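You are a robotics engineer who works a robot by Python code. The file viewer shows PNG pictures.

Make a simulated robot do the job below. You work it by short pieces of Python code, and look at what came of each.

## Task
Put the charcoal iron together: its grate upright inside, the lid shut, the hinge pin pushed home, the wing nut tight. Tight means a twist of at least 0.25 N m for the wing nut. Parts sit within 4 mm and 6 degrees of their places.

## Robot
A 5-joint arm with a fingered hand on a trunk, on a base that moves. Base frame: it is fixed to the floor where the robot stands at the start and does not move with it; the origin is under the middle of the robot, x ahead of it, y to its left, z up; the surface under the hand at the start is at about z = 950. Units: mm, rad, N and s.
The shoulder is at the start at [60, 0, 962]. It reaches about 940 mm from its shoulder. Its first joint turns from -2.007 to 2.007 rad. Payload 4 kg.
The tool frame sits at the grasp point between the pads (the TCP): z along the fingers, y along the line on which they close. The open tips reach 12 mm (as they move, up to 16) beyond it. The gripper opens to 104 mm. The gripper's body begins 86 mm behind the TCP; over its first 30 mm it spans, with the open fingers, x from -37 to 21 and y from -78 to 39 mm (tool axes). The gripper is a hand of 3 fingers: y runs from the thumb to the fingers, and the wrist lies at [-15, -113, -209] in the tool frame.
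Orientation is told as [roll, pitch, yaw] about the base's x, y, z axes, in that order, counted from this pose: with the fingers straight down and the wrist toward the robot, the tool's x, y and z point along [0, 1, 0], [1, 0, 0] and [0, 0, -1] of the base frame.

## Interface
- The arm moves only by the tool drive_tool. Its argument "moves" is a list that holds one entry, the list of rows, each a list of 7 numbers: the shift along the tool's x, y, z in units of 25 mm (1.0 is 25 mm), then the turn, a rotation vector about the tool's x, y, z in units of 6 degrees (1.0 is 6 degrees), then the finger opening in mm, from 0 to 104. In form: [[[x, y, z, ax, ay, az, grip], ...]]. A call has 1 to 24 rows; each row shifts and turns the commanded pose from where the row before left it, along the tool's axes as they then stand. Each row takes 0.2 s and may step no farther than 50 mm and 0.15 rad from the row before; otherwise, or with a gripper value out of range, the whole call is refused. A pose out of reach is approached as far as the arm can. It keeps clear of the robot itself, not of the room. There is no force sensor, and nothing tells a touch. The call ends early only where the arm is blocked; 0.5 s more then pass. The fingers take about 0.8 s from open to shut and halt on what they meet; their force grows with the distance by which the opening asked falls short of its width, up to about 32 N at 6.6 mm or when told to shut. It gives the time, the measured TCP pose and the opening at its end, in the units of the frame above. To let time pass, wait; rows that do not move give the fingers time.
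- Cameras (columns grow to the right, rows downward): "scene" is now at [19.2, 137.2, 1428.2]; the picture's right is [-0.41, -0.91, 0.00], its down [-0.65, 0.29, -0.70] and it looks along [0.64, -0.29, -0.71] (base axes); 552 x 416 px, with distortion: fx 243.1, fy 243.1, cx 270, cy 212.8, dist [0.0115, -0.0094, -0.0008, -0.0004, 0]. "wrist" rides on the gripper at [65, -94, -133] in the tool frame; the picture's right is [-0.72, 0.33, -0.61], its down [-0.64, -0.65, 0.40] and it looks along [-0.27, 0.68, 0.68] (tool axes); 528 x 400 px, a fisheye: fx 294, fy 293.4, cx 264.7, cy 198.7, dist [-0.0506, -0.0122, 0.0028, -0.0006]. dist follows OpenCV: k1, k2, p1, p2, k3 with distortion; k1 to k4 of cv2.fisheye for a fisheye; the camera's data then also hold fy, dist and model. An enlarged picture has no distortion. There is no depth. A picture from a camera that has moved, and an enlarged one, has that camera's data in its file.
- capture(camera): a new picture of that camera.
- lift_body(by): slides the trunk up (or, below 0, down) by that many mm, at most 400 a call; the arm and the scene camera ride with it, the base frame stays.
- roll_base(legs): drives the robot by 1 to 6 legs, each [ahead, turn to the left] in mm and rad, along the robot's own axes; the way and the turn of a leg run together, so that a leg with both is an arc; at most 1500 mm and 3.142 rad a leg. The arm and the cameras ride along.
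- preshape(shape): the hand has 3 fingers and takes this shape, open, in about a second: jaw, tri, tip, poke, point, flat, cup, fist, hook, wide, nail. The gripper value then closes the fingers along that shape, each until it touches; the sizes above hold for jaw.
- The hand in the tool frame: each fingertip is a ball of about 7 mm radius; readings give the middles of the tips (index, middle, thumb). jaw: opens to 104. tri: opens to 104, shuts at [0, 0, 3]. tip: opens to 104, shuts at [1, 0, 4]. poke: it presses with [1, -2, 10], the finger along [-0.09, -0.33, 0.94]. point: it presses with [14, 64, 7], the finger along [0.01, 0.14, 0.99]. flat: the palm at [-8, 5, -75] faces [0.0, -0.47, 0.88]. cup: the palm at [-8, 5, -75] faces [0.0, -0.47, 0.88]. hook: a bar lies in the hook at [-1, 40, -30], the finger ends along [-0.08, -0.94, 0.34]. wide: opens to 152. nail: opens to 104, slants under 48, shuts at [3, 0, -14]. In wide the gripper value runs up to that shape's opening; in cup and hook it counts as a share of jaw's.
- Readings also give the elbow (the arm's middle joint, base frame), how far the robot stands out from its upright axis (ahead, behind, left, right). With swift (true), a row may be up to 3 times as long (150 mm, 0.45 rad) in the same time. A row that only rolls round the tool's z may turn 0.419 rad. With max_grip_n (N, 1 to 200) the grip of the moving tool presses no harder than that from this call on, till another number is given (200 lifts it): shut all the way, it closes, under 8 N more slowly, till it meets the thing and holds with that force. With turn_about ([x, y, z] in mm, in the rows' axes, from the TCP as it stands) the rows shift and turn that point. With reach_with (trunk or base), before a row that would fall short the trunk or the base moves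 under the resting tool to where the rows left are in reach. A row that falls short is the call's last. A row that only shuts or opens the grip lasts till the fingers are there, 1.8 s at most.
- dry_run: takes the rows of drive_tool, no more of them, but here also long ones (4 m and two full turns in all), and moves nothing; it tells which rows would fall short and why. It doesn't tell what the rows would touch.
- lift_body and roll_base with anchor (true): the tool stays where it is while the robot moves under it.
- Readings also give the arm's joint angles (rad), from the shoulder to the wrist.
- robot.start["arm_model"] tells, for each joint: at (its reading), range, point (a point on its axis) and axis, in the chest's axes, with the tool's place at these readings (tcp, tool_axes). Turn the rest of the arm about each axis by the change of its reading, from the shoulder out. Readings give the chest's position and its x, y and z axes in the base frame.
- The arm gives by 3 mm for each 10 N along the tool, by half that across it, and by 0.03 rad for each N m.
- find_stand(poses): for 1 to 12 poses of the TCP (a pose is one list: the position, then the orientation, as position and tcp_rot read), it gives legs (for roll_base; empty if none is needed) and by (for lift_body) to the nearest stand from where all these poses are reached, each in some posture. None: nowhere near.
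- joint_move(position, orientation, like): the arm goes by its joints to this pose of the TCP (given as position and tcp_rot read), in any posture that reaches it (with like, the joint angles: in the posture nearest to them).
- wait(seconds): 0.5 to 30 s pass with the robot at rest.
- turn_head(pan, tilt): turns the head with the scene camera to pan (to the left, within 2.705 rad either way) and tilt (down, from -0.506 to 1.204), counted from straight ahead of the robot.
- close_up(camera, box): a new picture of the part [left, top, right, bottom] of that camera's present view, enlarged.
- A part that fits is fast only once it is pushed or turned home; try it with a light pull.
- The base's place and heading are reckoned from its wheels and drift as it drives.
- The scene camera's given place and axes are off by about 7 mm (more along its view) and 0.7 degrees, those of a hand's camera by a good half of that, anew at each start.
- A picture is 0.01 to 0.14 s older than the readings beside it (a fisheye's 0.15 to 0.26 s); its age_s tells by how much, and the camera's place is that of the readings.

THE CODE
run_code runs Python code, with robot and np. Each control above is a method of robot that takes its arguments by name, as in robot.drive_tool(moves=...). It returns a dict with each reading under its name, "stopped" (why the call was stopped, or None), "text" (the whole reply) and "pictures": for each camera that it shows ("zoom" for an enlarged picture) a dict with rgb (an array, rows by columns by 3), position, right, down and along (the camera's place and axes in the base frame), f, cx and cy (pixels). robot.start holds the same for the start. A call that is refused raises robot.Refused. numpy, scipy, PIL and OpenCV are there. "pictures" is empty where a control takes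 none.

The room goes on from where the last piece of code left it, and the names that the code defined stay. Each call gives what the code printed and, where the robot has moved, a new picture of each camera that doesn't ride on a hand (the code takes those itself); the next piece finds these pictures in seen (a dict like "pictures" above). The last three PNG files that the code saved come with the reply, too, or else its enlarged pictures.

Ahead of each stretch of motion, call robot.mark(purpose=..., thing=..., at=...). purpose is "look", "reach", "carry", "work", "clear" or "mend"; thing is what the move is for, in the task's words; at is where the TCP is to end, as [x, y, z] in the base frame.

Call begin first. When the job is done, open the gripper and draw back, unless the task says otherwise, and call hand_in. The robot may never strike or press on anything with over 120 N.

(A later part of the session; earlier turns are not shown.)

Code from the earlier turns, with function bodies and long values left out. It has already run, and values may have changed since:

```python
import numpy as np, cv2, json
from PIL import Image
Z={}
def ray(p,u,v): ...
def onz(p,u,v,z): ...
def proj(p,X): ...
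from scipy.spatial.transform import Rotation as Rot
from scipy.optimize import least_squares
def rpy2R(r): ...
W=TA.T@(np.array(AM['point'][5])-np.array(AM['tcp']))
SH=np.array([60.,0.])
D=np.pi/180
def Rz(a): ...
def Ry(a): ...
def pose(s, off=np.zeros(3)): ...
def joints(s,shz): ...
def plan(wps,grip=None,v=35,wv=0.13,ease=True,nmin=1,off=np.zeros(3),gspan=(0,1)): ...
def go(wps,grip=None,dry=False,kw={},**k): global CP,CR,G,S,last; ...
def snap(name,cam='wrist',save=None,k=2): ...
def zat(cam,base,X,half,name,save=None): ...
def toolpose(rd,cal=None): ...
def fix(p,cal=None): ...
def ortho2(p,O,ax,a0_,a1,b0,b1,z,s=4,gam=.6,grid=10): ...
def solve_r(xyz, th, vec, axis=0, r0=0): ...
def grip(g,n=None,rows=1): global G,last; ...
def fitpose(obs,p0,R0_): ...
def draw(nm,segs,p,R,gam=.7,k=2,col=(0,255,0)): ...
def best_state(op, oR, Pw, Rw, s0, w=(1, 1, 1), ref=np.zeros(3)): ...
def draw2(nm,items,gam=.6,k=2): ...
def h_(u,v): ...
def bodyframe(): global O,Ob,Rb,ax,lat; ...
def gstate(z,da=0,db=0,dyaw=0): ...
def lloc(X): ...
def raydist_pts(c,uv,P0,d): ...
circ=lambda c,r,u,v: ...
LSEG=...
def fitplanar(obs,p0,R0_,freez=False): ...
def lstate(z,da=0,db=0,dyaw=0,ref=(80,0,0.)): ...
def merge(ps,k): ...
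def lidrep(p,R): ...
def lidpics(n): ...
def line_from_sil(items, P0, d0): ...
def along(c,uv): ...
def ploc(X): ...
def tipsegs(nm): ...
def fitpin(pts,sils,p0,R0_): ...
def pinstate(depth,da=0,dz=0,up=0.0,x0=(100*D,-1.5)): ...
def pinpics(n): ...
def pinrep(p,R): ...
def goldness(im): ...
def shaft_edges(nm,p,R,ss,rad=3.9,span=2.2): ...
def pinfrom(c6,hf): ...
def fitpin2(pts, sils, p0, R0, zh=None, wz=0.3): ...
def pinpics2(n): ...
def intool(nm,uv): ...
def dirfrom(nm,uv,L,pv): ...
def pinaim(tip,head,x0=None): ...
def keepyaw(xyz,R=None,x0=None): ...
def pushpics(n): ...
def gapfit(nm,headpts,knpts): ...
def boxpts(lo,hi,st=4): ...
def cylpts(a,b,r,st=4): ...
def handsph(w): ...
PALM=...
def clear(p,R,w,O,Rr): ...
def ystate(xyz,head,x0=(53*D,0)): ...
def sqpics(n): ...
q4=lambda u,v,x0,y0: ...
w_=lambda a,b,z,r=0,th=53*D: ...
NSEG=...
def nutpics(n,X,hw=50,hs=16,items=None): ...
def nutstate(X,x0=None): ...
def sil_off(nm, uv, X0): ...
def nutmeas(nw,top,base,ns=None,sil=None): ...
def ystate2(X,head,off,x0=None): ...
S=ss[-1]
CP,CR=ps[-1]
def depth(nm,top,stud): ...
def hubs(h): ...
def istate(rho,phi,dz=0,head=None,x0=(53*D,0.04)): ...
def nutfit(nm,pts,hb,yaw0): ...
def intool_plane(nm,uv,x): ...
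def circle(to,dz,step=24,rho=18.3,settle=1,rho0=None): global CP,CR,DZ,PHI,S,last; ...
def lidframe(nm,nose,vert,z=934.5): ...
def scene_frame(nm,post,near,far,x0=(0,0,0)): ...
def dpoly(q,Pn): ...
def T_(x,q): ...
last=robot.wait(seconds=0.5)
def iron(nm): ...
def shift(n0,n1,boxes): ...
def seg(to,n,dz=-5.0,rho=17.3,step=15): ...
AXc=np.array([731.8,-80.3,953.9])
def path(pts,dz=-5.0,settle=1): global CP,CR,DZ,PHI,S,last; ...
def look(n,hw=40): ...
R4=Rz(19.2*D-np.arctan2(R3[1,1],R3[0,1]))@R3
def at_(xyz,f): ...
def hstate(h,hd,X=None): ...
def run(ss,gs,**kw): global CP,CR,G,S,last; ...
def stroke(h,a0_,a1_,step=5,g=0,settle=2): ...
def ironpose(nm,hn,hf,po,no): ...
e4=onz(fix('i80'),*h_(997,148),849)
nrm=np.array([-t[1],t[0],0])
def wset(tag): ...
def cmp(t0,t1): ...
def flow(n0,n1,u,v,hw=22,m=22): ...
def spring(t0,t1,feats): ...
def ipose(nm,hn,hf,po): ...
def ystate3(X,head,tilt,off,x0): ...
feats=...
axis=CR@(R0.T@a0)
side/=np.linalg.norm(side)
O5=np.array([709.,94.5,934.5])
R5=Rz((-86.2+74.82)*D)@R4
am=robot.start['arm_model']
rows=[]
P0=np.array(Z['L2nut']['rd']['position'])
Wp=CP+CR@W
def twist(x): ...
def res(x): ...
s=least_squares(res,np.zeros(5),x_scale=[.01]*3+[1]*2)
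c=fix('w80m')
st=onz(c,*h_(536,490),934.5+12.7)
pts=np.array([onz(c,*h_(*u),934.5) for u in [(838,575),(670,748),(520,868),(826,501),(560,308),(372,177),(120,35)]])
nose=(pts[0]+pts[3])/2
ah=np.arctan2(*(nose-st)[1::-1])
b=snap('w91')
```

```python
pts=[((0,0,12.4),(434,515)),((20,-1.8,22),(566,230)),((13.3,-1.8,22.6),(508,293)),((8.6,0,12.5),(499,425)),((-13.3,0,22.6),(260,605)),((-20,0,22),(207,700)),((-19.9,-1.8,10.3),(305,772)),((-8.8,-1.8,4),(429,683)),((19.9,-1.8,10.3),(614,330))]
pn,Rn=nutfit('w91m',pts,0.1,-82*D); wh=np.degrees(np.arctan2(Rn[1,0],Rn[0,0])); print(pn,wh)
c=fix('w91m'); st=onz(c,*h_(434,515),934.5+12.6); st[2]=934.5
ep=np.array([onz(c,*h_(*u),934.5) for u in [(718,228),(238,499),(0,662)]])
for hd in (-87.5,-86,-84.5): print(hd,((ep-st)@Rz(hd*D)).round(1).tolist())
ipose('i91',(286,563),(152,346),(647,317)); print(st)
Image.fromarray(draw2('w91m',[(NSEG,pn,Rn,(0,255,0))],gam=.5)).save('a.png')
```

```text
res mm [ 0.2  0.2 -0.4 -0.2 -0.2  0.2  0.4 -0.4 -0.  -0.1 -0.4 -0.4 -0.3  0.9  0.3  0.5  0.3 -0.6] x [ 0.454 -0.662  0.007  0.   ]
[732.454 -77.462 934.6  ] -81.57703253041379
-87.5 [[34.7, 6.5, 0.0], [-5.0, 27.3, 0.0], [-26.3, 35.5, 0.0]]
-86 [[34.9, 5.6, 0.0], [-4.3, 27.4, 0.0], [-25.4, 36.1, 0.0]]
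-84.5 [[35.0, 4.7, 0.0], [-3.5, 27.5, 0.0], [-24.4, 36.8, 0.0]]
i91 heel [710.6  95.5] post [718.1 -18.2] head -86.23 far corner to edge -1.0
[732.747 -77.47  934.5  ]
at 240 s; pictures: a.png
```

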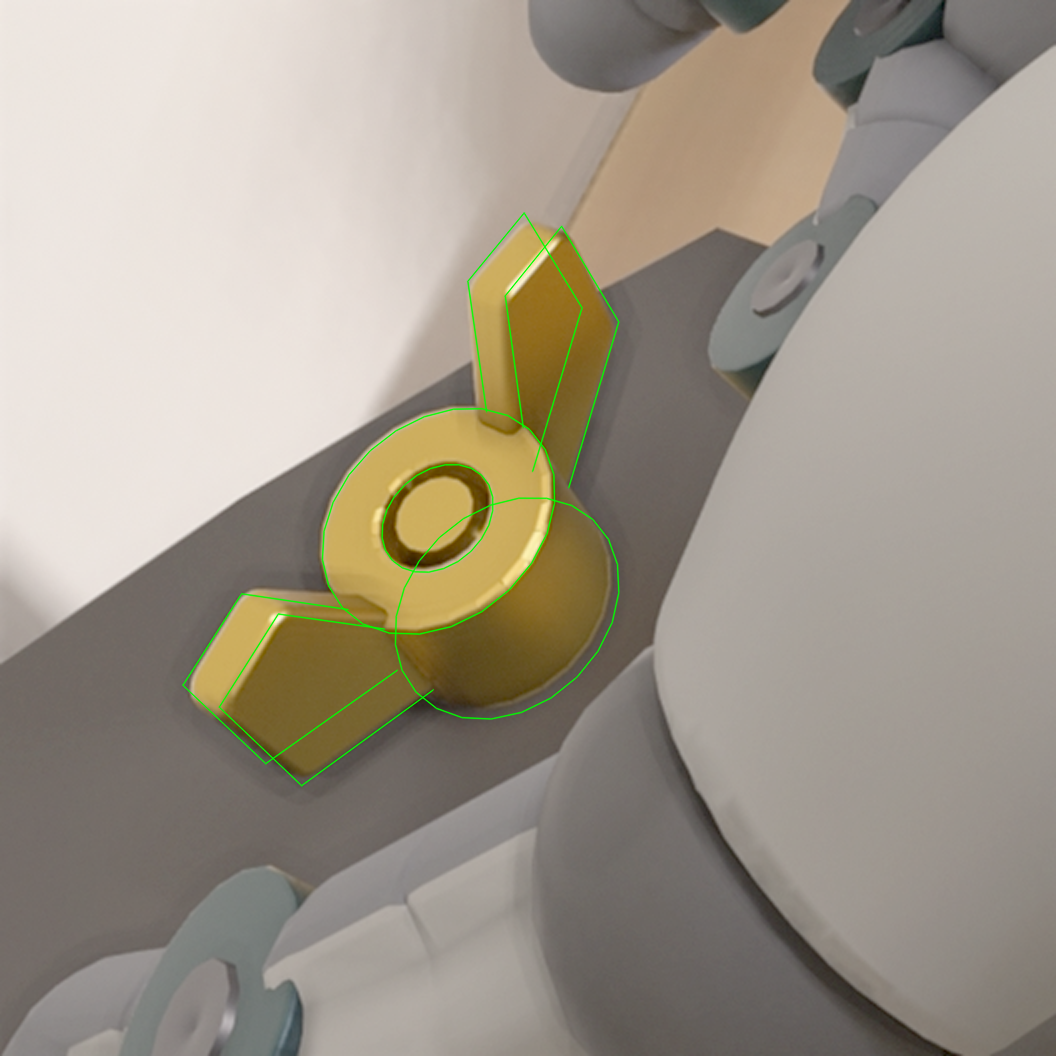

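```python
ST=np.array([732.4,-77.8,934.5]); RI_=Rz(-83*D)
O5=np.array([710.6,95.5,934.5]); R5=Rz(-82.8*D)
def sqpose(gam=12,wa=1.4,rc=16,hi=10,ht=-8.5):
    I=np.array([rc*np.cos(wa*D)-8.8*np.sin(wa*D),rc*np.sin(wa*D)+8.8*np.cos(wa*D)]); dn=np.array([np.sin(gam*D),-np.cos(gam*D)]); n=np.array([.574,-.819])
    t=(7-(I-[16.6,-14.4])@n)/(dn@n); Tm=I+t*dn
    Ib=ST+RI_@np.r_[I,hi]; Tb=ST+RI_@np.r_[Tm,ht]; y=Ib-Tb; L=np.linalg.norm(y)
    print('index',I.round(1),'thumb',Tm.round(1),'span',L.round(1),'tilt',np.degrees(np.arcsin(y[2]/L)).round(1),'lever',(np.r_[I,0]@np.cross([*-dn,0],[0,0,1])).round(1))
    return (Ib+Tb)/2,np.arctan2(y[1],y[0]),np.arcsin(y[2]/L)
offq=np.array([0,-1.8,3.8])
Xq,hq,tq=sqpose(); sQ=ystate3(Xq,hq,tq,offq,(15*D,-.6)); pQ,RQ,_=pose(sQ); print(sQ,joints(sQ) if True else '')
OUT=np.array([(35,-1.6),(16.6,-14.4),(2.9,-22),(-22,-35),(-60,-43),(-120,-46.5),(-175,-46.5),(-175,46.5),(-120,46.5),(-60,45),(-22,37),(-2.4,28),(12.7,18.9),(35,4.3)],np.float32)
NP=np.array([[sg*r,0,h] for sg in (1,-1) for r in np.arange(9,20.1,1) for h in np.linspace(4+(r-8.8)*.57,min(22.4,12.5+(r-8.6)*2.15),10)]+[[7*np.cos(t),7*np.sin(t),h] for t in np.arange(0,6.3,.3) for h in (2,6,10.6)])
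def room(p,R,w,wa=1.4):
    hs=handsph(w); X=(p+hs[:,:3]@R.T-ST)@RI_
    d2=np.array([-cv2.pointPolygonTest(OUT,(float(x[0]),float(x[1])),True) for x in X]); body=np.where((d2>0)&(X[:,2]>0),np.hypot(d2,X[:,2]),np.maximum(d2,X[:,2]))-hs[:,3]
    N=NP@Rz(wa*D).T; nut=np.linalg.norm(X[:,None]-N[None],axis=2).min(1)-1.8-hs[:,3]
    c=clear(p,R,w,O5,R5); allp=np.r_[p+hs[:,:3]@R.T,p+PALM@R.T]; wall=((e4-allp)@nrm-np.r_[hs[:,3],np.zeros(len(PALM))]).min()
    return dict(body=[round(float(body[i:i+12].min()),1) for i in (0,12,24)],nut=[round(float(nut[i:i+12].min()),1) for i in (0,12,24)],post=float(min(c['post'])),handle=float(min(c['handle'])),wall=round(float(wall)))
for w in (19,30,40): print(w,room(pQ,RQ,w))
```

```text
index [15.8  9.2] thumb [ 21.8 -19.3] span 34.5 tilt 32.4 lever 17.3
Traceback (most recent call last):
  File "code204", line 10, in <module>
    Xq,hq,tq=sqpose(); sQ=ystate3(Xq,hq,tq,offq,(15*D,-.6)); pQ,RQ,_=pose(sQ); print(sQ,joints(sQ) if True else '')
                                                                                        ~~~~~~^^^^
TypeError: joints() missing 1 required positional argument: 'shz'
at 240 s; pictures: none, as the robot has not moved
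```

```python
print(sQ,joints(sQ,1062))
OUT=np.array([(35,-1.6),(16.6,-14.4),(2.9,-22),(-22,-35),(-60,-43),(-120,-46.5),(-175,-46.5),(-175,46.5),(-120,46.5),(-60,45),(-22,37),(-2.4,28),(12.7,18.9),(35,4.3)],np.float32)
NP=np.array([[sg*r,0,h] for sg in (1,-1) for r in np.arange(9,20.1,1) for h in np.linspace(4+(r-8.8)*.57,min(22.4,12.5+(r-8.6)*2.15),10)]+[[7*np.cos(t),7*np.sin(t),h] for t in np.arange(0,6.3,.3) for h in (2,6,10.6)])
def room(p,R,w,wa=1.4):
    hs=handsph(w); X=(p+hs[:,:3]@R.T-ST)@RI_
    d2=np.array([-cv2.pointPolygonTest(OUT,(float(x[0]),float(x[1])),True) for x in X]); body=np.where((d2>0)&(X[:,2]>0),np.hypot(d2,X[:,2]),np.maximum(d2,X[:,2]))-hs[:,3]
    N=NP@Rz(wa*D).T; nut=np.linalg.norm(X[:,None]-N[None],axis=2).min(1)-1.8-hs[:,3]
    c=clear(p,R,w,O5,R5); allp=np.r_[p+hs[:,:3]@R.T,p+PALM@R.T]; wall=((e4-allp)@nrm-np.r_[hs[:,3],np.zeros(len(PALM))]).min()
    return dict(body=[round(float(body[i:i+12].min()),1) for i in (0,12,24)],nut=[round(float(nut[i:i+12].min()),1) for i in (0,12,24)],post=float(min(c['post'])),handle=float(min(c['handle'])),wall=round(float(wall)))
pQ,RQ,_=pose(sQ)
for w in (20,30,40,50): print(w,room(pQ,RQ,w))
print('now',room(CP,CR,80))
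print('cam',(pQ+RQ@[65,-94,-133]-ST)@RI_,'wrist',pQ+RQ@W)
```

```text
[728.829 -95.172 938.898   0.243  -0.497] (array([ 0.14,  0.64,  1.93, -0.76, -0.5 ]), 457)
20 {'body': [-1.9, 3.5, 28.4], 'nut': [12.9, 1.5, 11.5], 'post': 9.7, 'handle': 12.9, 'wall': 50}
30 {'body': [2.0, 6.1, 28.4], 'nut': [17.3, 5.1, 11.5], 'post': 9.7, 'handle': 12.9, 'wall': 48}
40 {'body': [5.9, 8.8, 28.4], 'nut': [21.8, 8.2, 11.5], 'post': 9.7, 'handle': 12.9, 'wall': 46}
50 {'body': [10.0, 11.8, 28.4], 'nut': [26.4, 12.1, 11.5], 'post': 9.7, 'handle': 12.9, 'wall': 43}
now {'body': [12.8, 16.1, 14.5], 'nut': [14.4, 25.3, 15.0], 'post': 8.9, 'handle': 28.8, 'wall': 53}
cam [ -82.731 -149.404   17.809] wrist [ 512.036  -61.932 1032.631]
at 240 s; pictures: none, as the robot has not moved
```

```python
wps=[np.r_[733,-88,972,0.44,1.1],np.r_[728,-96,978,0.36,0.45],np.r_[727,-97,962,0.27,-0.25],np.r_[sQ[:3]+[-.5,0,7],sQ[3],sQ[4]+.02],sQ]
rows,ps,s,g=plan(wps,42,v=14,wv=.135,gspan=(.05,.5))
for (p,R),r in zip(ps,rows): print(p.round(),round(r[6]),room(p,R,r[6]))
print(len(rows),robot.dry_run(moves=[rows])['text'])
```

```text
[735. -83. 957.] 80 {'body': [17.2, 21.5, 22.3], 'nut': [13.8, 26.6, 16.9], 'post': 11.1, 'handle': 27.7, 'wall': 53}
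[734. -87. 969.] 76 {'body': [24.2, 33.0, 37.7], 'nut': [13.3, 28.4, 25.5], 'post': 17.6, 'handle': 28.8, 'wall': 54}
[733. -89. 973.] 70 {'body': [24.5, 39.0, 46.3], 'nut': [12.5, 29.9, 31.5], 'post': 24.2, 'handle': 34.4, 'wall': 54}
[731. -91. 975.] 65 {'body': [23.2, 42.6, 52.4], 'nut': [12.7, 30.6, 35.9], 'post': 30.7, 'handle': 40.8, 'wall': 55}
[730. -93. 976.] 59 {'body': [22.1, 45.2, 56.8], 'nut': [14.0, 30.9, 39.8], 'post': 37.1, 'handle': 47.0, 'wall': 56}
[729. -95. 977.] 53 {'body': [21.2, 46.8, 60.2], 'nut': [15.5, 30.6, 42.8], 'post': 43.2, 'handle': 52.6, 'wall': 57}
[728. -96. 978.] 48 {'body': [20.6, 47.6, 62.8], 'nut': [15.4, 29.6, 44.8], 'post': 48.7, 'handle': 57.0, 'wall': 57}
[728. -96. 978.] 42 {'body': [20.2, 47.3, 64.6], 'nut': [14.9, 28.0, 45.9], 'post': 53.3, 'handle': 59.9, 'wall': 57}
[728. -96. 977.] 42 {'body': [18.1, 47.3, 64.9], 'nut': [14.6, 27.6, 45.8], 'post': 56.6, 'handle': 61.8, 'wall': 56}
[727. -97. 975.] 42 {'body': [15.5, 45.9, 63.8], 'nut': [14.5, 26.1, 44.4], 'post': 56.5, 'handle': 58.9, 'wall': 54}
[727. -97. 971.] 42 {'body': [12.8, 43.2, 61.4], 'nut': [14.7, 23.5, 42.0], 'post': 51.6, 'handle': 54.8, 'wall': 53}
[727. -97. 967.] 42 {'body': [10.4, 39.4, 57.9], 'nut': [15.8, 20.3, 38.8], 'post': 45.2, 'handle': 49.2, 'wall': 51}
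[727. -97. 963.] 42 {'body': [8.8, 34.7, 53.5], 'nut': [17.7, 16.7, 34.7], 'post': 37.5, 'handle': 42.2, 'wall': 50}
[727. -96. 956.] 42 {'body': [7.3, 27.4, 46.3], 'nut': [19.1, 12.5, 27.8], 'post': 26.1, 'handle': 30.1, 'wall': 48}
[728. -95. 946.] 42 {'body': [6.9, 16.2, 35.1], 'nut': [20.5, 10.1, 17.6], 'post': 12.8, 'handle': 16.5, 'wall': 46}
[729. -95. 939.] 42 {'body': [6.7, 9.4, 28.4], 'nut': [22.7, 8.9, 11.5], 'post': 9.7, 'handle': 12.9, 'wall': 45}
16 every row is in reach
fingertips at the last pose, as now bent (base frame): [[769.0, -84.0, 961.0], [697.0, -86.0, 974.0], [692.0, -110.0, 911.0]]
at 240 s; pictures: scene
```

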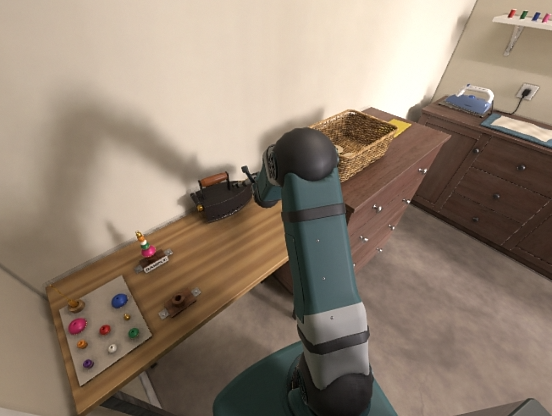

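```python
robot.mark(purpose='reach',thing='wing nut',at=[float(v) for v in sQ[:3]])
wps=[np.r_[733,-88,971,0.44,1.1],np.r_[728,-96,976,0.36,0.45],np.r_[727,-97,961,0.27,-0.25],np.r_[sQ[:3]+[-.5,0,7],sQ[3],sQ[4]+.02],sQ]
go(wps,44,v=9,wv=.125,gspan=(.05,.5))
AXc[:2]=[733,-88]; Z['i0']=Z['i91']; BX={'vents':(270,270,370,345),'post':(300,135,340,175),'pin':(80,260,140,315)}
def look(n,hw=55,z=938):
    iron('i%d'%n); print(shift('i0','i%d'%n,BX))
    b=snap('w%d'%n); zat('wrist',b,np.r_[AXc[:2],z],hw,'w%dm'%n); Image.fromarray(draw2('w%dm'%n,[],gam=.5)).save('a.png')
    Image.fromarray(draw2('i%d'%n,[],gam=.5)).save('b.png')
look(92,62)
```

```text
stopped None t 243.6 pos [728.7, -95.3, 940.5] rot [-0.586, -0.567, 0.335] w 44.1 chest [-0.1, -0.3, 1063.3] q [0.136, 0.644, 0.0, 1.932, 0.0, -0.764, -0.499]
  err [-0.1 -0.1  1.6] [-0.005 -0.002  0.   ] tips [[-0.4, 29.2, 4.1], [-8.5, -4.0, -47.0], [0.4, -30.4, 3.3]]
{'vents': (0.4, -0.2, 0.99), 'post': (0.2, 0.4, 0.94), 'pin': (0.0, 0.0, 1.0)}
at 244 s; pictures: scene, a.png, b.png
```

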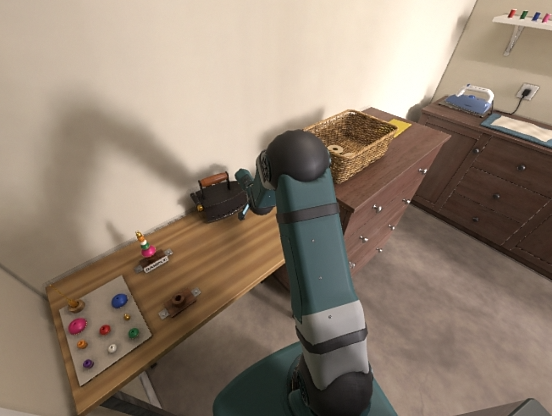

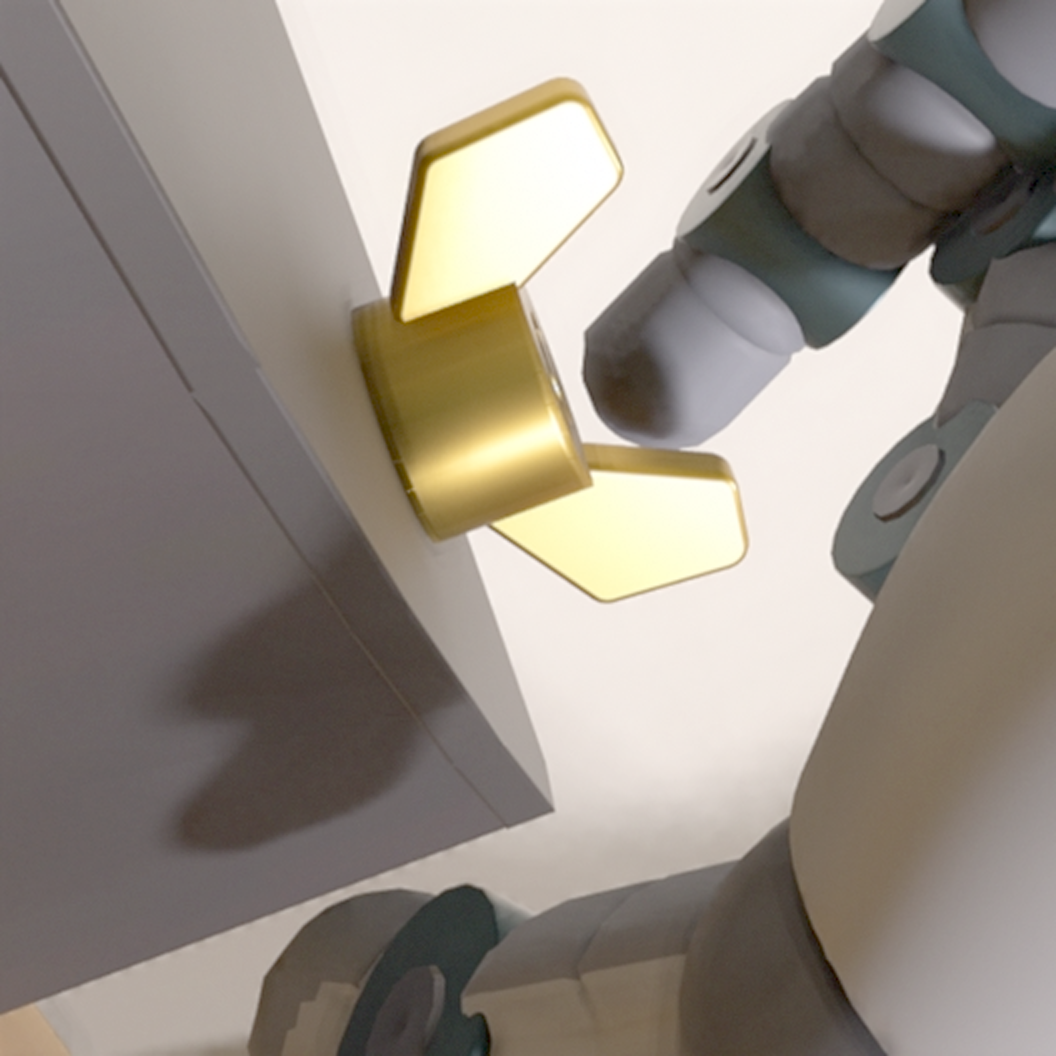

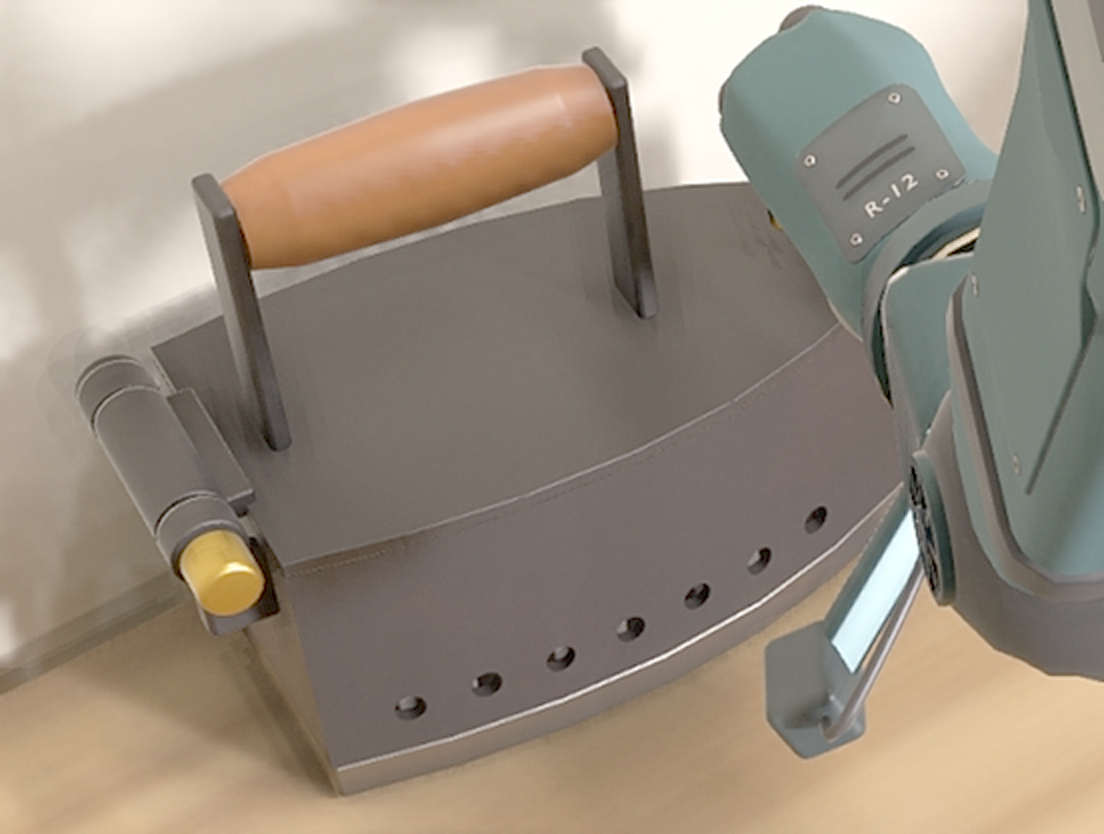

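```python
c=fix('w92m'); pt,Rt=toolpose(last)
mp=[((-20,-1.8,22),(575,95)),((-13.3,-1.8,22.6),(624,172)),((-19.9,-1.8,10.3),(426,157)),((-8.8,-1.8,4),(401,321)),((-8.6,-1.8,12.4),(514,285)),((20,-1.8,22),(748,557)),((19.9,-1.8,10.3),(603,602)),((13.3,-1.8,22.6),(737,482))]
def fit92(nm,mp,yaw=None):
    c=fix(nm); vd=ST+[0,0,12]-c['position']; vd/=np.linalg.norm(vd); e1=np.cross(vd,[0,0,1]); e1/=np.linalg.norm(e1); e2=np.cross(e1,vd)
    def res(x): 
        p=ST+e1*x[0]+e2*x[1]; R=Rz(x[2]*D)
        return np.r_[np.concatenate([proj(c,p+R@np.array(m,float))[0]-h_(*uv) for m,uv in mp])*.15,0 if yaw is None else (x[2]-yaw)*5]
    s=least_squares(res,[0,0,-82.]); print(s.x.round(2),res(s.x).round(1)); return ST+e1*s.x[0]+e2*s.x[1],Rz(s.x[2]*D)
pn,Rn=fit92('w92m',mp,-81.6); print(pn-ST)
for nm,t in (('index',[0,15.5,3.9]),('thumb',[0,-19,3.4])): print(nm,((pt+Rt@t-pn)@RI_).round(1))
outl=[[[*q,0] for q in OUT[[2,1,0,13,12,11]]]]
d_=pt+Rt@[0,15.5,3.9]; t_=pt+Rt@[0,-19,3.4]
def ball(X): d=X-c['position']; d/=np.linalg.norm(d); u=np.cross(d,[0,0,1]); u/=np.linalg.norm(u); return circ(X,7,u,np.cross(d,u))
Image.fromarray(draw2('w92m',[(NSEG,pn,Rn,(0,255,0)),(outl,pn,RI_,(255,0,0)),tipsegs('w92m'),([ball(d_),ball(t_)],np.zeros(3),np.eye(3),(0,200,255))],gam=.5)).save('a.png')
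```

```text
[ -1.08  -3.73 -81.6 ] [ 0.9  0.   0.1  0.3 -0.1 -0.1 -0.6  0.  -0.4 -0.2  0.2 -0.2  0.1  0.3 -0.3 -0.1 -0. ]
[ 0.303  1.046 -3.729]
index [16.9  8.7 15.3]
thumb [ 22.8 -20.   -2.9]
at 244 s; pictures: a.png
```

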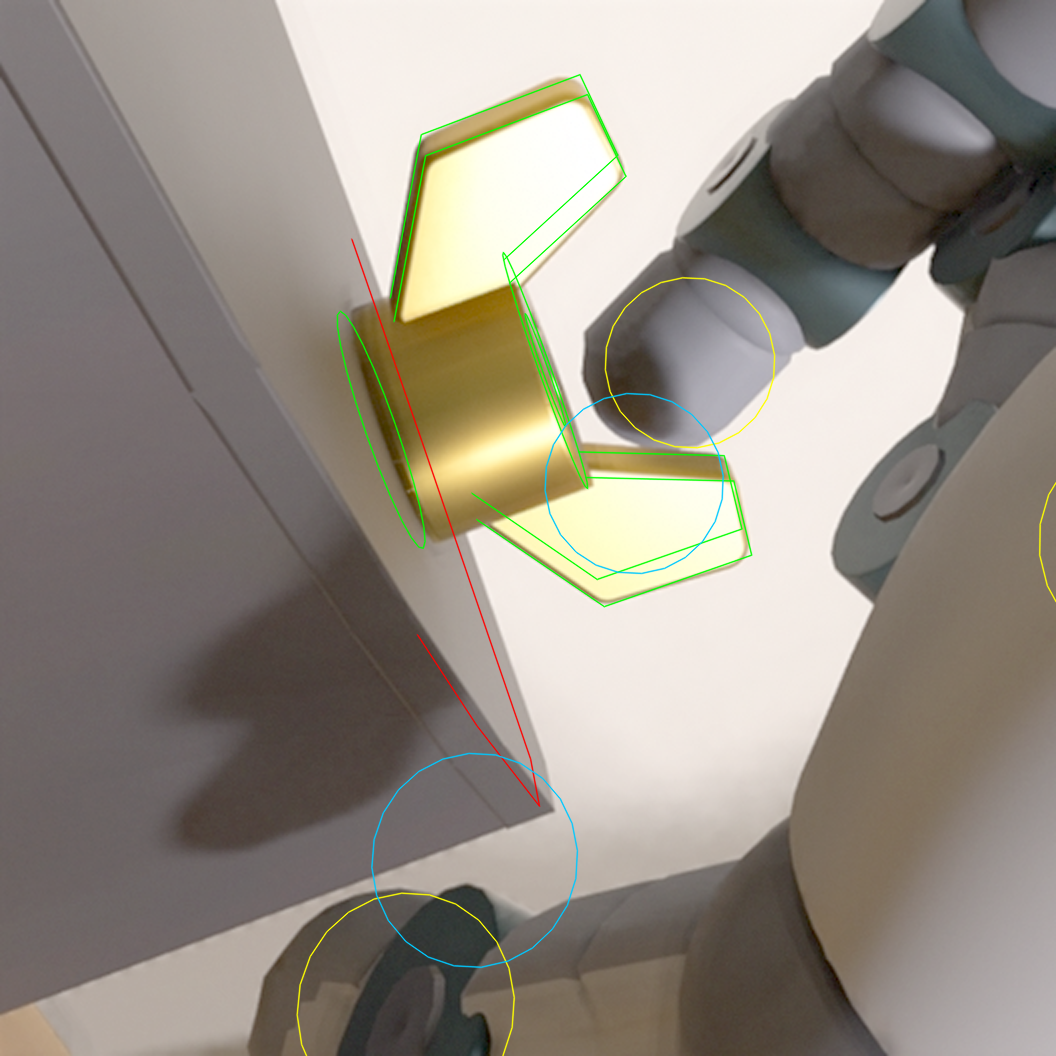

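```python
s2=ystate3(Xq+RI_@[-1,0,-1.3],hq,tq,offq,sQ[3:])
robot.mark(purpose='work',thing='wing nut',at=[float(v) for v in s2[:3]])
run([s2,s2,s2,s2,s2,s2,s2],[36,30,0,0,0,0,0],max_grip_n=200)
look(93,62)
```

```text
stopped None t 250.6 pos [729.7, -95.7, 941.1] rot [-0.583, -0.565, 0.333] w 9.2 chest [-0.2, -0.1, 1063.3] q [0.14, 0.644, 0.0, 1.929, 0.0, -0.757, -0.499]
  err [ 1.  -1.5  3.5] [-0.004 -0.    -0.001] tips [[2.0, 8.0, 1.4], [-8.8, -2.1, -59.3], [-8.3, -4.0, -1.1]]
{'vents': (1.4, 9.2, 0.99), 'post': (1.6, 8.6, 0.96), 'pin': (-0.2, 8.6, 0.99)}
at 252 s; pictures: scene, a.png, b.png
```

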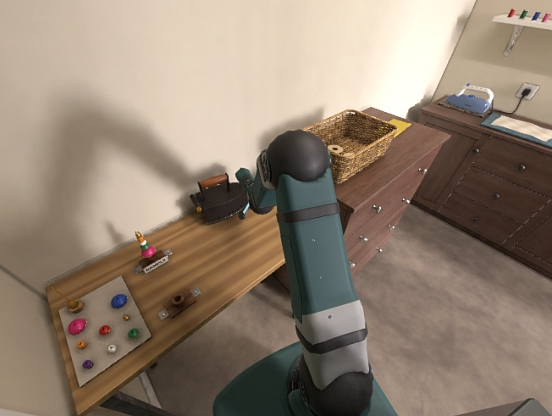

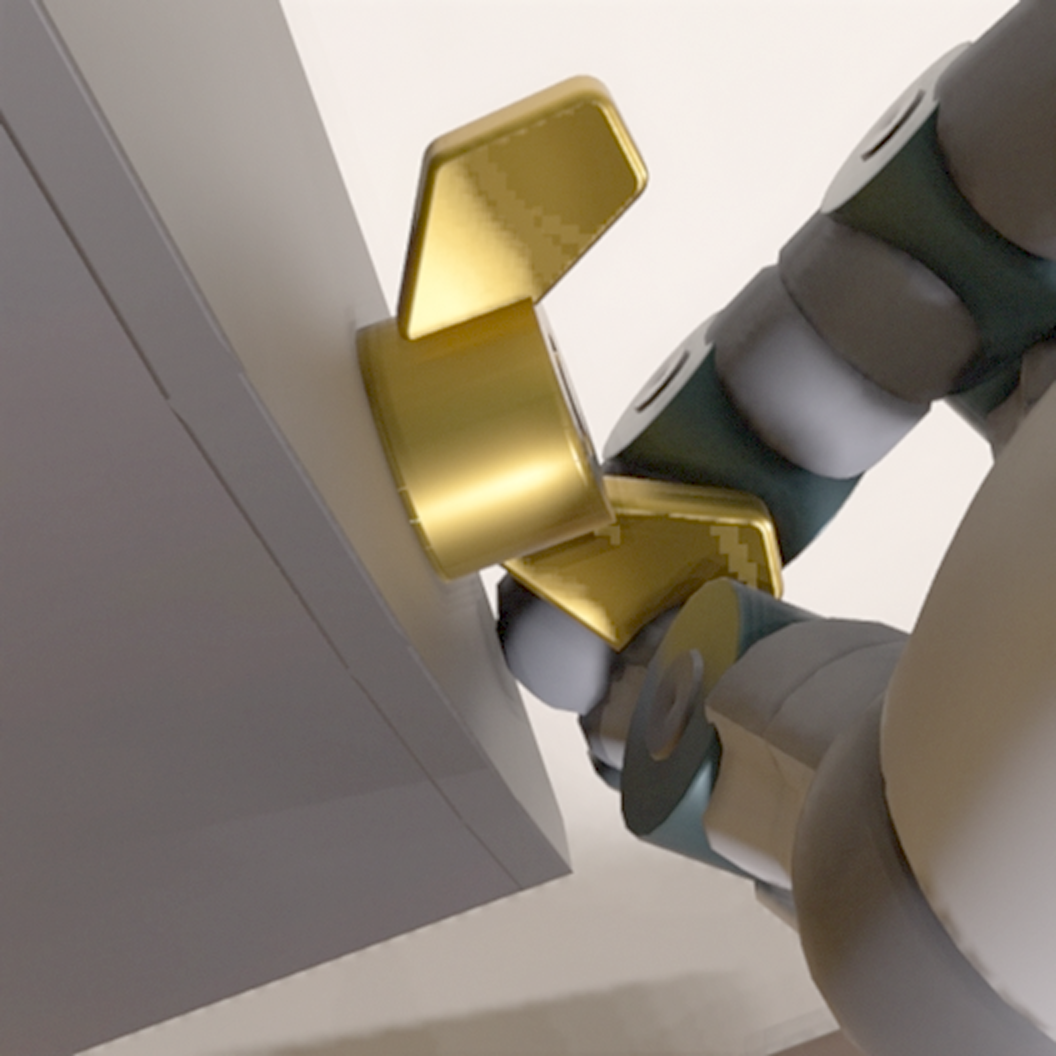

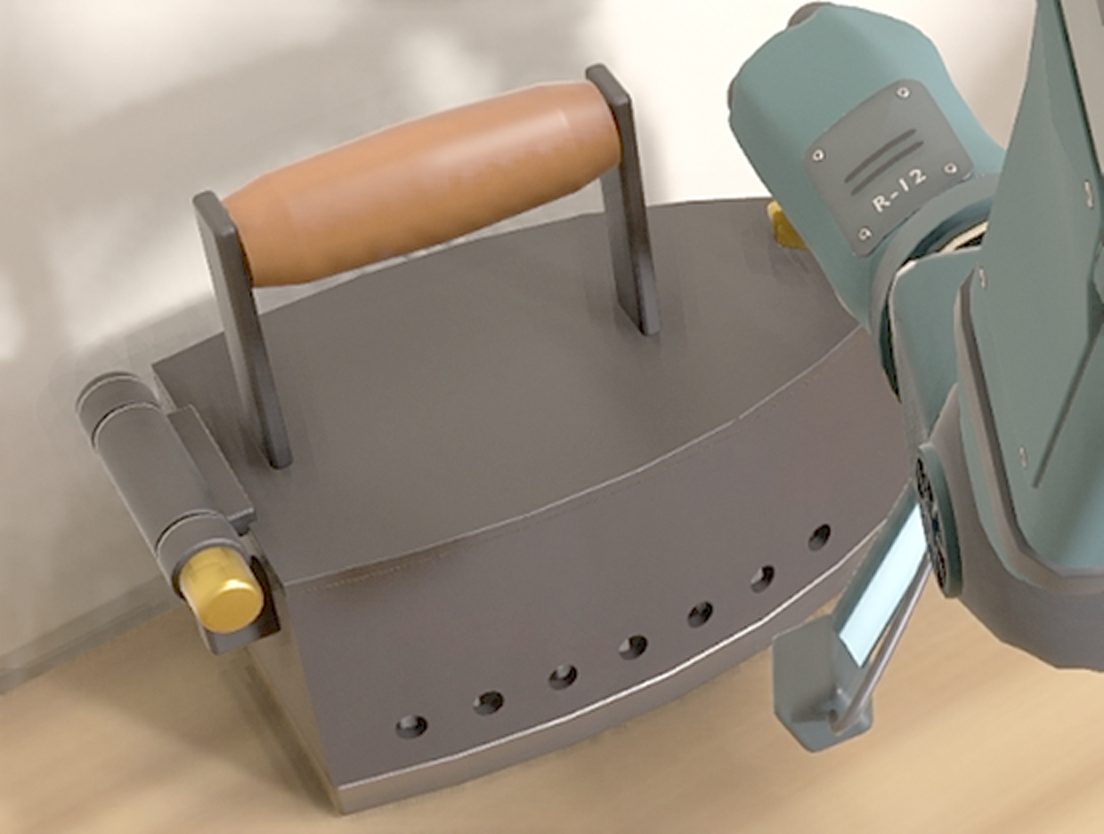

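```python
ipose('i93',(287,582),(152,364),(651,334))
def fitfree(nm,mp,ip):
    # nut points mp and lid points ip, both about the stud; free place, iron heading and wing heading
    c=fix(nm)
    def res(x):
        p=ST+x[:3]; r=[proj(c,p+Rz((x[3]+x[4])*D)@np.array(m,float))[0]-h_(*uv) for m,uv in mp]+[proj(c,p+Rz(x[3]*D)@np.array(m,float))[0]-h_(*uv) for m,uv in ip]
        return np.concatenate(r)*.15
    s=least_squares(res,[0,0,0,-83.,0]); print(nm,s.x.round(2),res(s.x).round(1)); return s.x
M=[(-19.5,-1.8,21.6),(-13.5,-1.8,22.2),(-19.5,-1.8,10.6),(-8.7,-1.8,4.2),(-8.6,-1.8,12.4),(19.5,-1.8,10.6),(13.5,-1.8,22.2)]
u92=[(575,97),(622,172),(428,158),(401,321),(514,285),(603,602),(737,484)]
u93=[(598,98),(646,182),(437,159),(408,338),(531,297),(620,647),(767,520)]
IP=[(34.8,-2,1.2),(2.9,-22,1.2)]
a92=fitfree('w92m',list(zip(M,u92)),list(zip(IP,[(553,810),(258,368)])))
a93=fitfree('w93m',list(zip(M,u93)),list(zip(IP,[(570,871),(245,375)])))
b=snap('w93b'); zat('wrist',b,np.r_[AXc[:2],938],62,'w93k'); Image.fromarray(draw2('w93k',[],gam=.5)).save('a.png')
```

```text
i93 heel [703.7  97.3] post [711.1 -16.7] head -86.29 far corner to edge 5.3
w92m [  10.04   -2.48   -4.53 -136.48   48.45] [-0.2  0.6 -1.2  0.2  0.1 -0.2 -0.2 -0.5 -0.8 -0.5 -0.2 -0.3 -1.5 -0.1 -2.2  3.1  5.7 -2.4]
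w93m [   0.11   -2.14   -1.58 -139.67   50.98] [-0.5  0.5 -1.3 -0.1 -0.   0.1 -0.3 -0.3 -1.1 -0.2  0.4 -0.3 -1.3 -0.3 -2.4  3.1  6.2 -2.6]
at 252 s; pictures: a.png
```

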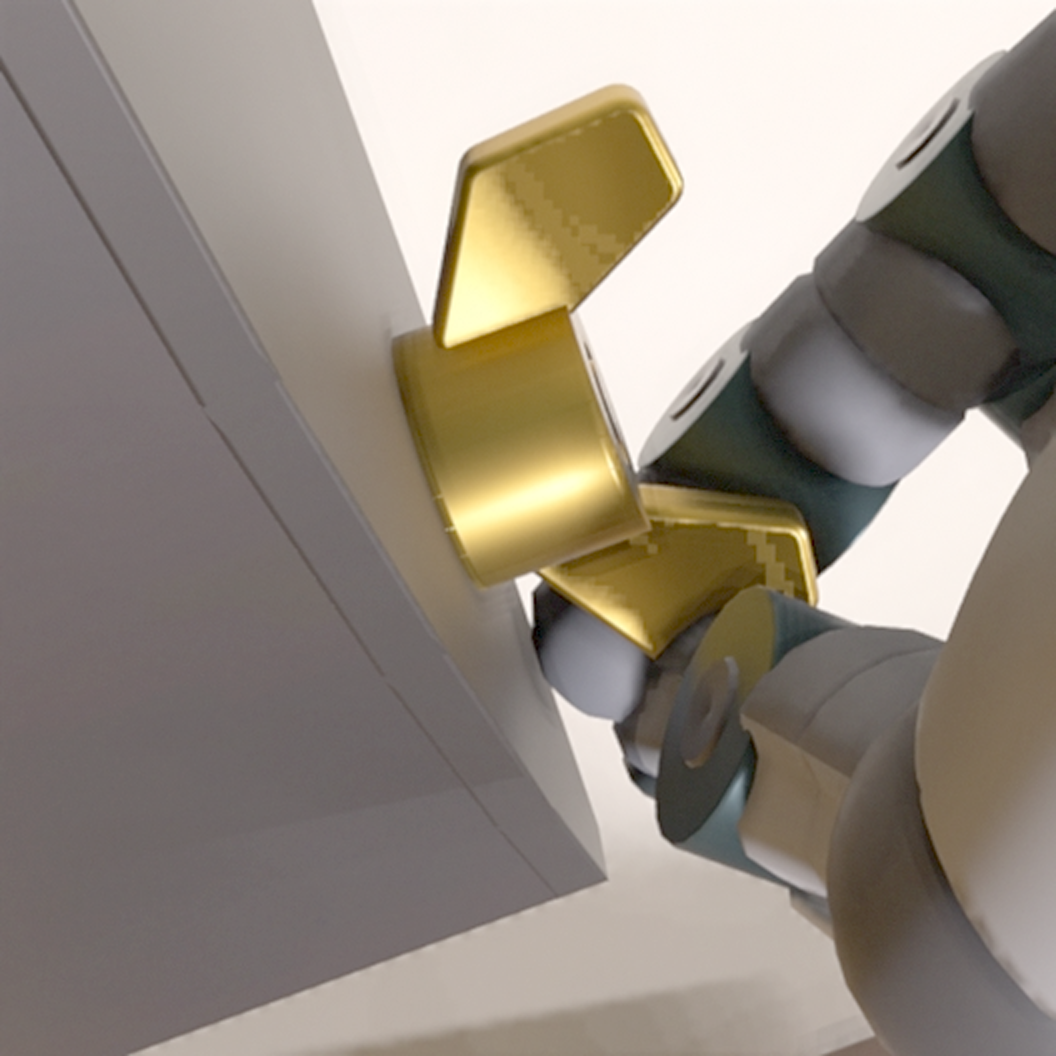

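```python
ST=np.array([725.6,-76.2,934.5]); O5=np.array([703.7,97.3,934.5])
def sq2(head=-9,wa=1,rc=17,ht=9.5,hi=-5.5):
    gam=(7-head)*D
    Tm=np.array([-rc*np.cos(wa*D)+8.8*np.sin(wa*D),-rc*np.sin(wa*D)-8.8*np.cos(wa*D)]); dn=np.array([np.sin(gam),np.cos(gam)]); n=np.array([.429,.903])
    t=(7-(Tm-[-2.4,27.8])@n)/(dn@n); I=Tm+t*dn
    Ib=ST+RI_@np.r_[I,hi]; Tb=ST+RI_@np.r_[Tm,ht]; y=Ib-Tb; L=np.linalg.norm(y)
    print('index',I.round(1),'thumb',Tm.round(1),'span',L.round(1),'tilt',np.degrees(np.arcsin(y[2]/L)).round(1))
    return (Ib+Tb)/2,np.arctan2(y[1],y[0]),np.arcsin(y[2]/L)
for hd in (-5,-9,-13):
    Xr,hr,tr=sq2(hd); sR=ystate3(Xr,hr,tr,offq,(70*D,0)); pR,RR,_=pose(sR); print(hd,sR,joints(sR,1062))
    for w in (33,50): print('  ',w,room(pR,RR,w))
# the wall's gap behind the table, from the lit edge of the band in two wrist views and the scene view
for nm,uv in (('w86m',(150,80)),('w86m',(500,86)),('w87m',(100,268)),('w87m',(500,88)),('w80m',(300,95)),('w80m',(600,125))):
    c=fix(nm); o,d=ray(c,*h_(*uv)); X=onz(c,*h_(*uv),849); print(nm,'beyond edge at table level',((X-e4)@nrm).round(1),'slope',(d[2]/(d@nrm)).round(2))
```

```text
index [-6.9 37.7] thumb [-16.8  -9.1] span 50.1 tilt -17.4
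-5 [741.191 -62.883 939.587   1.229  -0.03 ] (array([ 0.11,  0.9 ,  0.97,  0.93, -0.03]), 648)
   33 {'body': [1.8, -0.0, 24.7], 'nut': [-6.2, 23.8, 25.3], 'post': 16.3, 'handle': 21.4, 'wall': -13}
   50 {'body': [4.3, 7.9, 24.7], 'nut': [1.5, 31.8, 25.3], 'post': 16.3, 'handle': 21.4, 'wall': -13}
index [-3.8 36.2] thumb [-16.8  -9.1] span 49.5 tilt -17.6
-9 [740.632 -64.786 939.575   1.233   0.045] (array([0.12, 0.9 , 0.98, 0.93, 0.05]), 648)
   33 {'body': [1.8, 0.3, 24.6], 'nut': [-5.8, 22.4, 23.9], 'post': 18.4, 'handle': 23.3, 'wall': -11}
   50 {'body': [4.4, 8.3, 24.6], 'nut': [1.8, 30.3, 23.9], 'post': 18.4, 'handle': 23.3, 'wall': -11}
index [-0.9 34.8] thumb [-16.8  -9.1] span 49.1 tilt -17.8
-13 [740.053 -66.648 939.565   1.234   0.121] (array([0.13, 0.89, 0.99, 0.92, 0.12]), 646)
   33 {'body': [1.9, 0.5, 24.4], 'nut': [-5.4, 20.9, 21.2], 'post': 20.5, 'handle': 25.4, 'wall': -7}
   50 {'body': [4.5, 8.5, 24.4], 'nut': [2.0, 28.9, 21.2], 'post': 20.5, 'handle': 25.4, 'wall': -7}
w86m beyond edge at table level 16.3 slope -1.84
w86m beyond edge at table level 17.4 slope -1.82
w87m beyond edge at table level 15.5 slope -1.81
w87m beyond edge at table level 16.4 slope -1.8
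w80m beyond edge at table level 15.7 slope -1.78
w80m beyond edge at table level 18.4 slope -1.75
at 252 s; pictures: none, as the robot has not moved
```

```python
print(PALM.min(0),PALM.max(0))
Xr,hr,tr=sq2(-10,rc=17.3,ht=9.5,hi=-6.5); 
offr=np.array([0,0.5,3.8])   # thumb's pad meets the wing early: keep the hand a little back
sR=ystate3(Xr-np.array([np.cos(hr),np.sin(hr),0])*1.5,hr,tr,offq,(70*D,0)); print(sR)
wps=[np.r_[S[:3]+[0,0,7],S[3]+.02,S[4]+.02],np.r_[729,-88,958,0.62,-0.25],np.r_[735,-72,958,0.98,0.0],np.r_[sR[:3]+[0,0,7],sR[3]-.04,sR[4]],sR]
G=8.0
rows,ps,s,g=plan(wps,58,v=9,wv=.12,gspan=(0,.4))
for (p,R),r in zip(ps,rows): print(p.round(),round(r[6]),room(p,R,r[6]))
print(len(rows),robot.dry_run(moves=[rows])['text'])
G=0.0
```

```text
[ -37. -114. -153.] [ 85.  42. -62.]
index [-3.4 36. ] thumb [-17.1  -9.1] span 49.8 tilt -18.7
[739.092 -64.715 939.02    1.252   0.064]
[729. -94. 942.] 14 {'body': [-9.0, 5.2, 32.1], 'nut': [5.4, 5.4, 11.8], 'post': 12.0, 'handle': 15.0, 'wall': 51}
[729. -94. 949.] 25 {'body': [-4.2, 13.9, 39.0], 'nut': [7.4, 10.5, 17.3], 'post': 17.9, 'handle': 21.4, 'wall': 47}
[729. -92. 953.] 36 {'body': [0.6, 20.6, 45.2], 'nut': [11.5, 16.7, 22.0], 'post': 24.6, 'handle': 28.3, 'wall': 41}
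[729. -90. 957.] 48 {'body': [5.5, 25.1, 49.6], 'nut': [14.2, 23.5, 25.6], 'post': 29.7, 'handle': 33.9, 'wall': 34}
[729. -88. 958.] 58 {'body': [8.9, 26.9, 51.0], 'nut': [17.2, 29.1, 26.8], 'post': 32.0, 'handle': 36.8, 'wall': 27}
[730. -84. 958.] 58 {'body': [8.9, 24.6, 50.4], 'nut': [15.5, 28.9, 26.8], 'post': 32.1, 'handle': 37.1, 'wall': 23}
[732. -80. 958.] 58 {'body': [9.8, 22.4, 48.6], 'nut': [14.0, 29.0, 27.0], 'post': 30.2, 'handle': 34.9, 'wall': 18}
[734. -75. 958.] 58 {'body': [12.6, 20.0, 46.6], 'nut': [13.9, 29.5, 27.8], 'post': 27.7, 'handle': 32.1, 'wall': 13}
[736. -71. 957.] 58 {'body': [15.9, 17.0, 43.7], 'nut': [14.5, 29.9, 28.7], 'post': 25.9, 'handle': 29.6, 'wall': 8}
[738. -66. 951.] 58 {'body': [14.4, 12.1, 35.7], 'nut': [10.6, 31.0, 26.9], 'post': 22.2, 'handle': 25.3, 'wall': 0}
[739. -65. 944.] 58 {'body': [9.6, 10.7, 27.3], 'nut': [7.7, 31.6, 24.0], 'post': 19.5, 'handle': 23.3, 'wall': -8}
[739. -65. 939.] 58 {'body': [5.7, 10.4, 23.0], 'nut': [6.4, 32.6, 22.3], 'post': 18.6, 'handle': 23.5, 'wall': -10}
12 every row is in reach
fingertips at the last pose, as now bent (base frame): [[741.0, -63.0, 939.0], [754.0, -78.0, 996.0], [741.0, -71.0, 942.0]]
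at 252 s; pictures: scene
```

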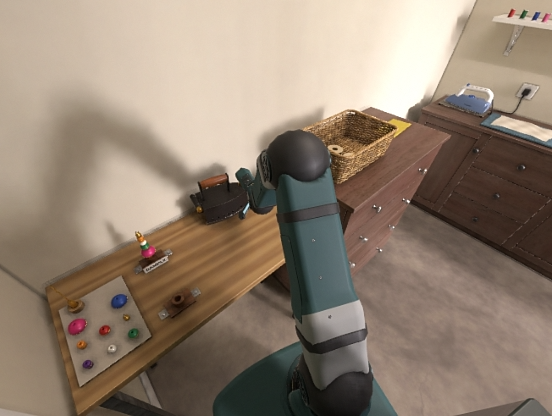

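```python
robot.mark(purpose='mend',thing='wing nut',at=[float(v) for v in sR[:3]])
G=8.0
go(wps,58,v=7,wv=.10,gspan=(0,.35))
AXc[:2]=[735,-65]; Z['i0']=Z['i93']
look(94,75,940)
```

```text
stopped None t 255.1 pos [738.0, -66.1, 939.5] rot [0.021, 0.328, -0.173] w 57.4 chest [0.0, -0.3, 1063.3] q [0.122, 0.904, 0.0, 0.965, 0.0, 0.953, 0.059]
  err [-1.1 -1.4  0.5] [-0.     0.001  0.002] tips [[0.3, 36.7, 3.8], [-9.7, -3.6, -46.7], [0.2, -37.3, 2.7]]
{'vents': (-1.6, 4.0, 0.94), 'post': (-0.2, 3.6, 0.95), 'pin': (-4.4, 1.8, 0.99)}
at 255 s; pictures: scene, a.png, b.png
```

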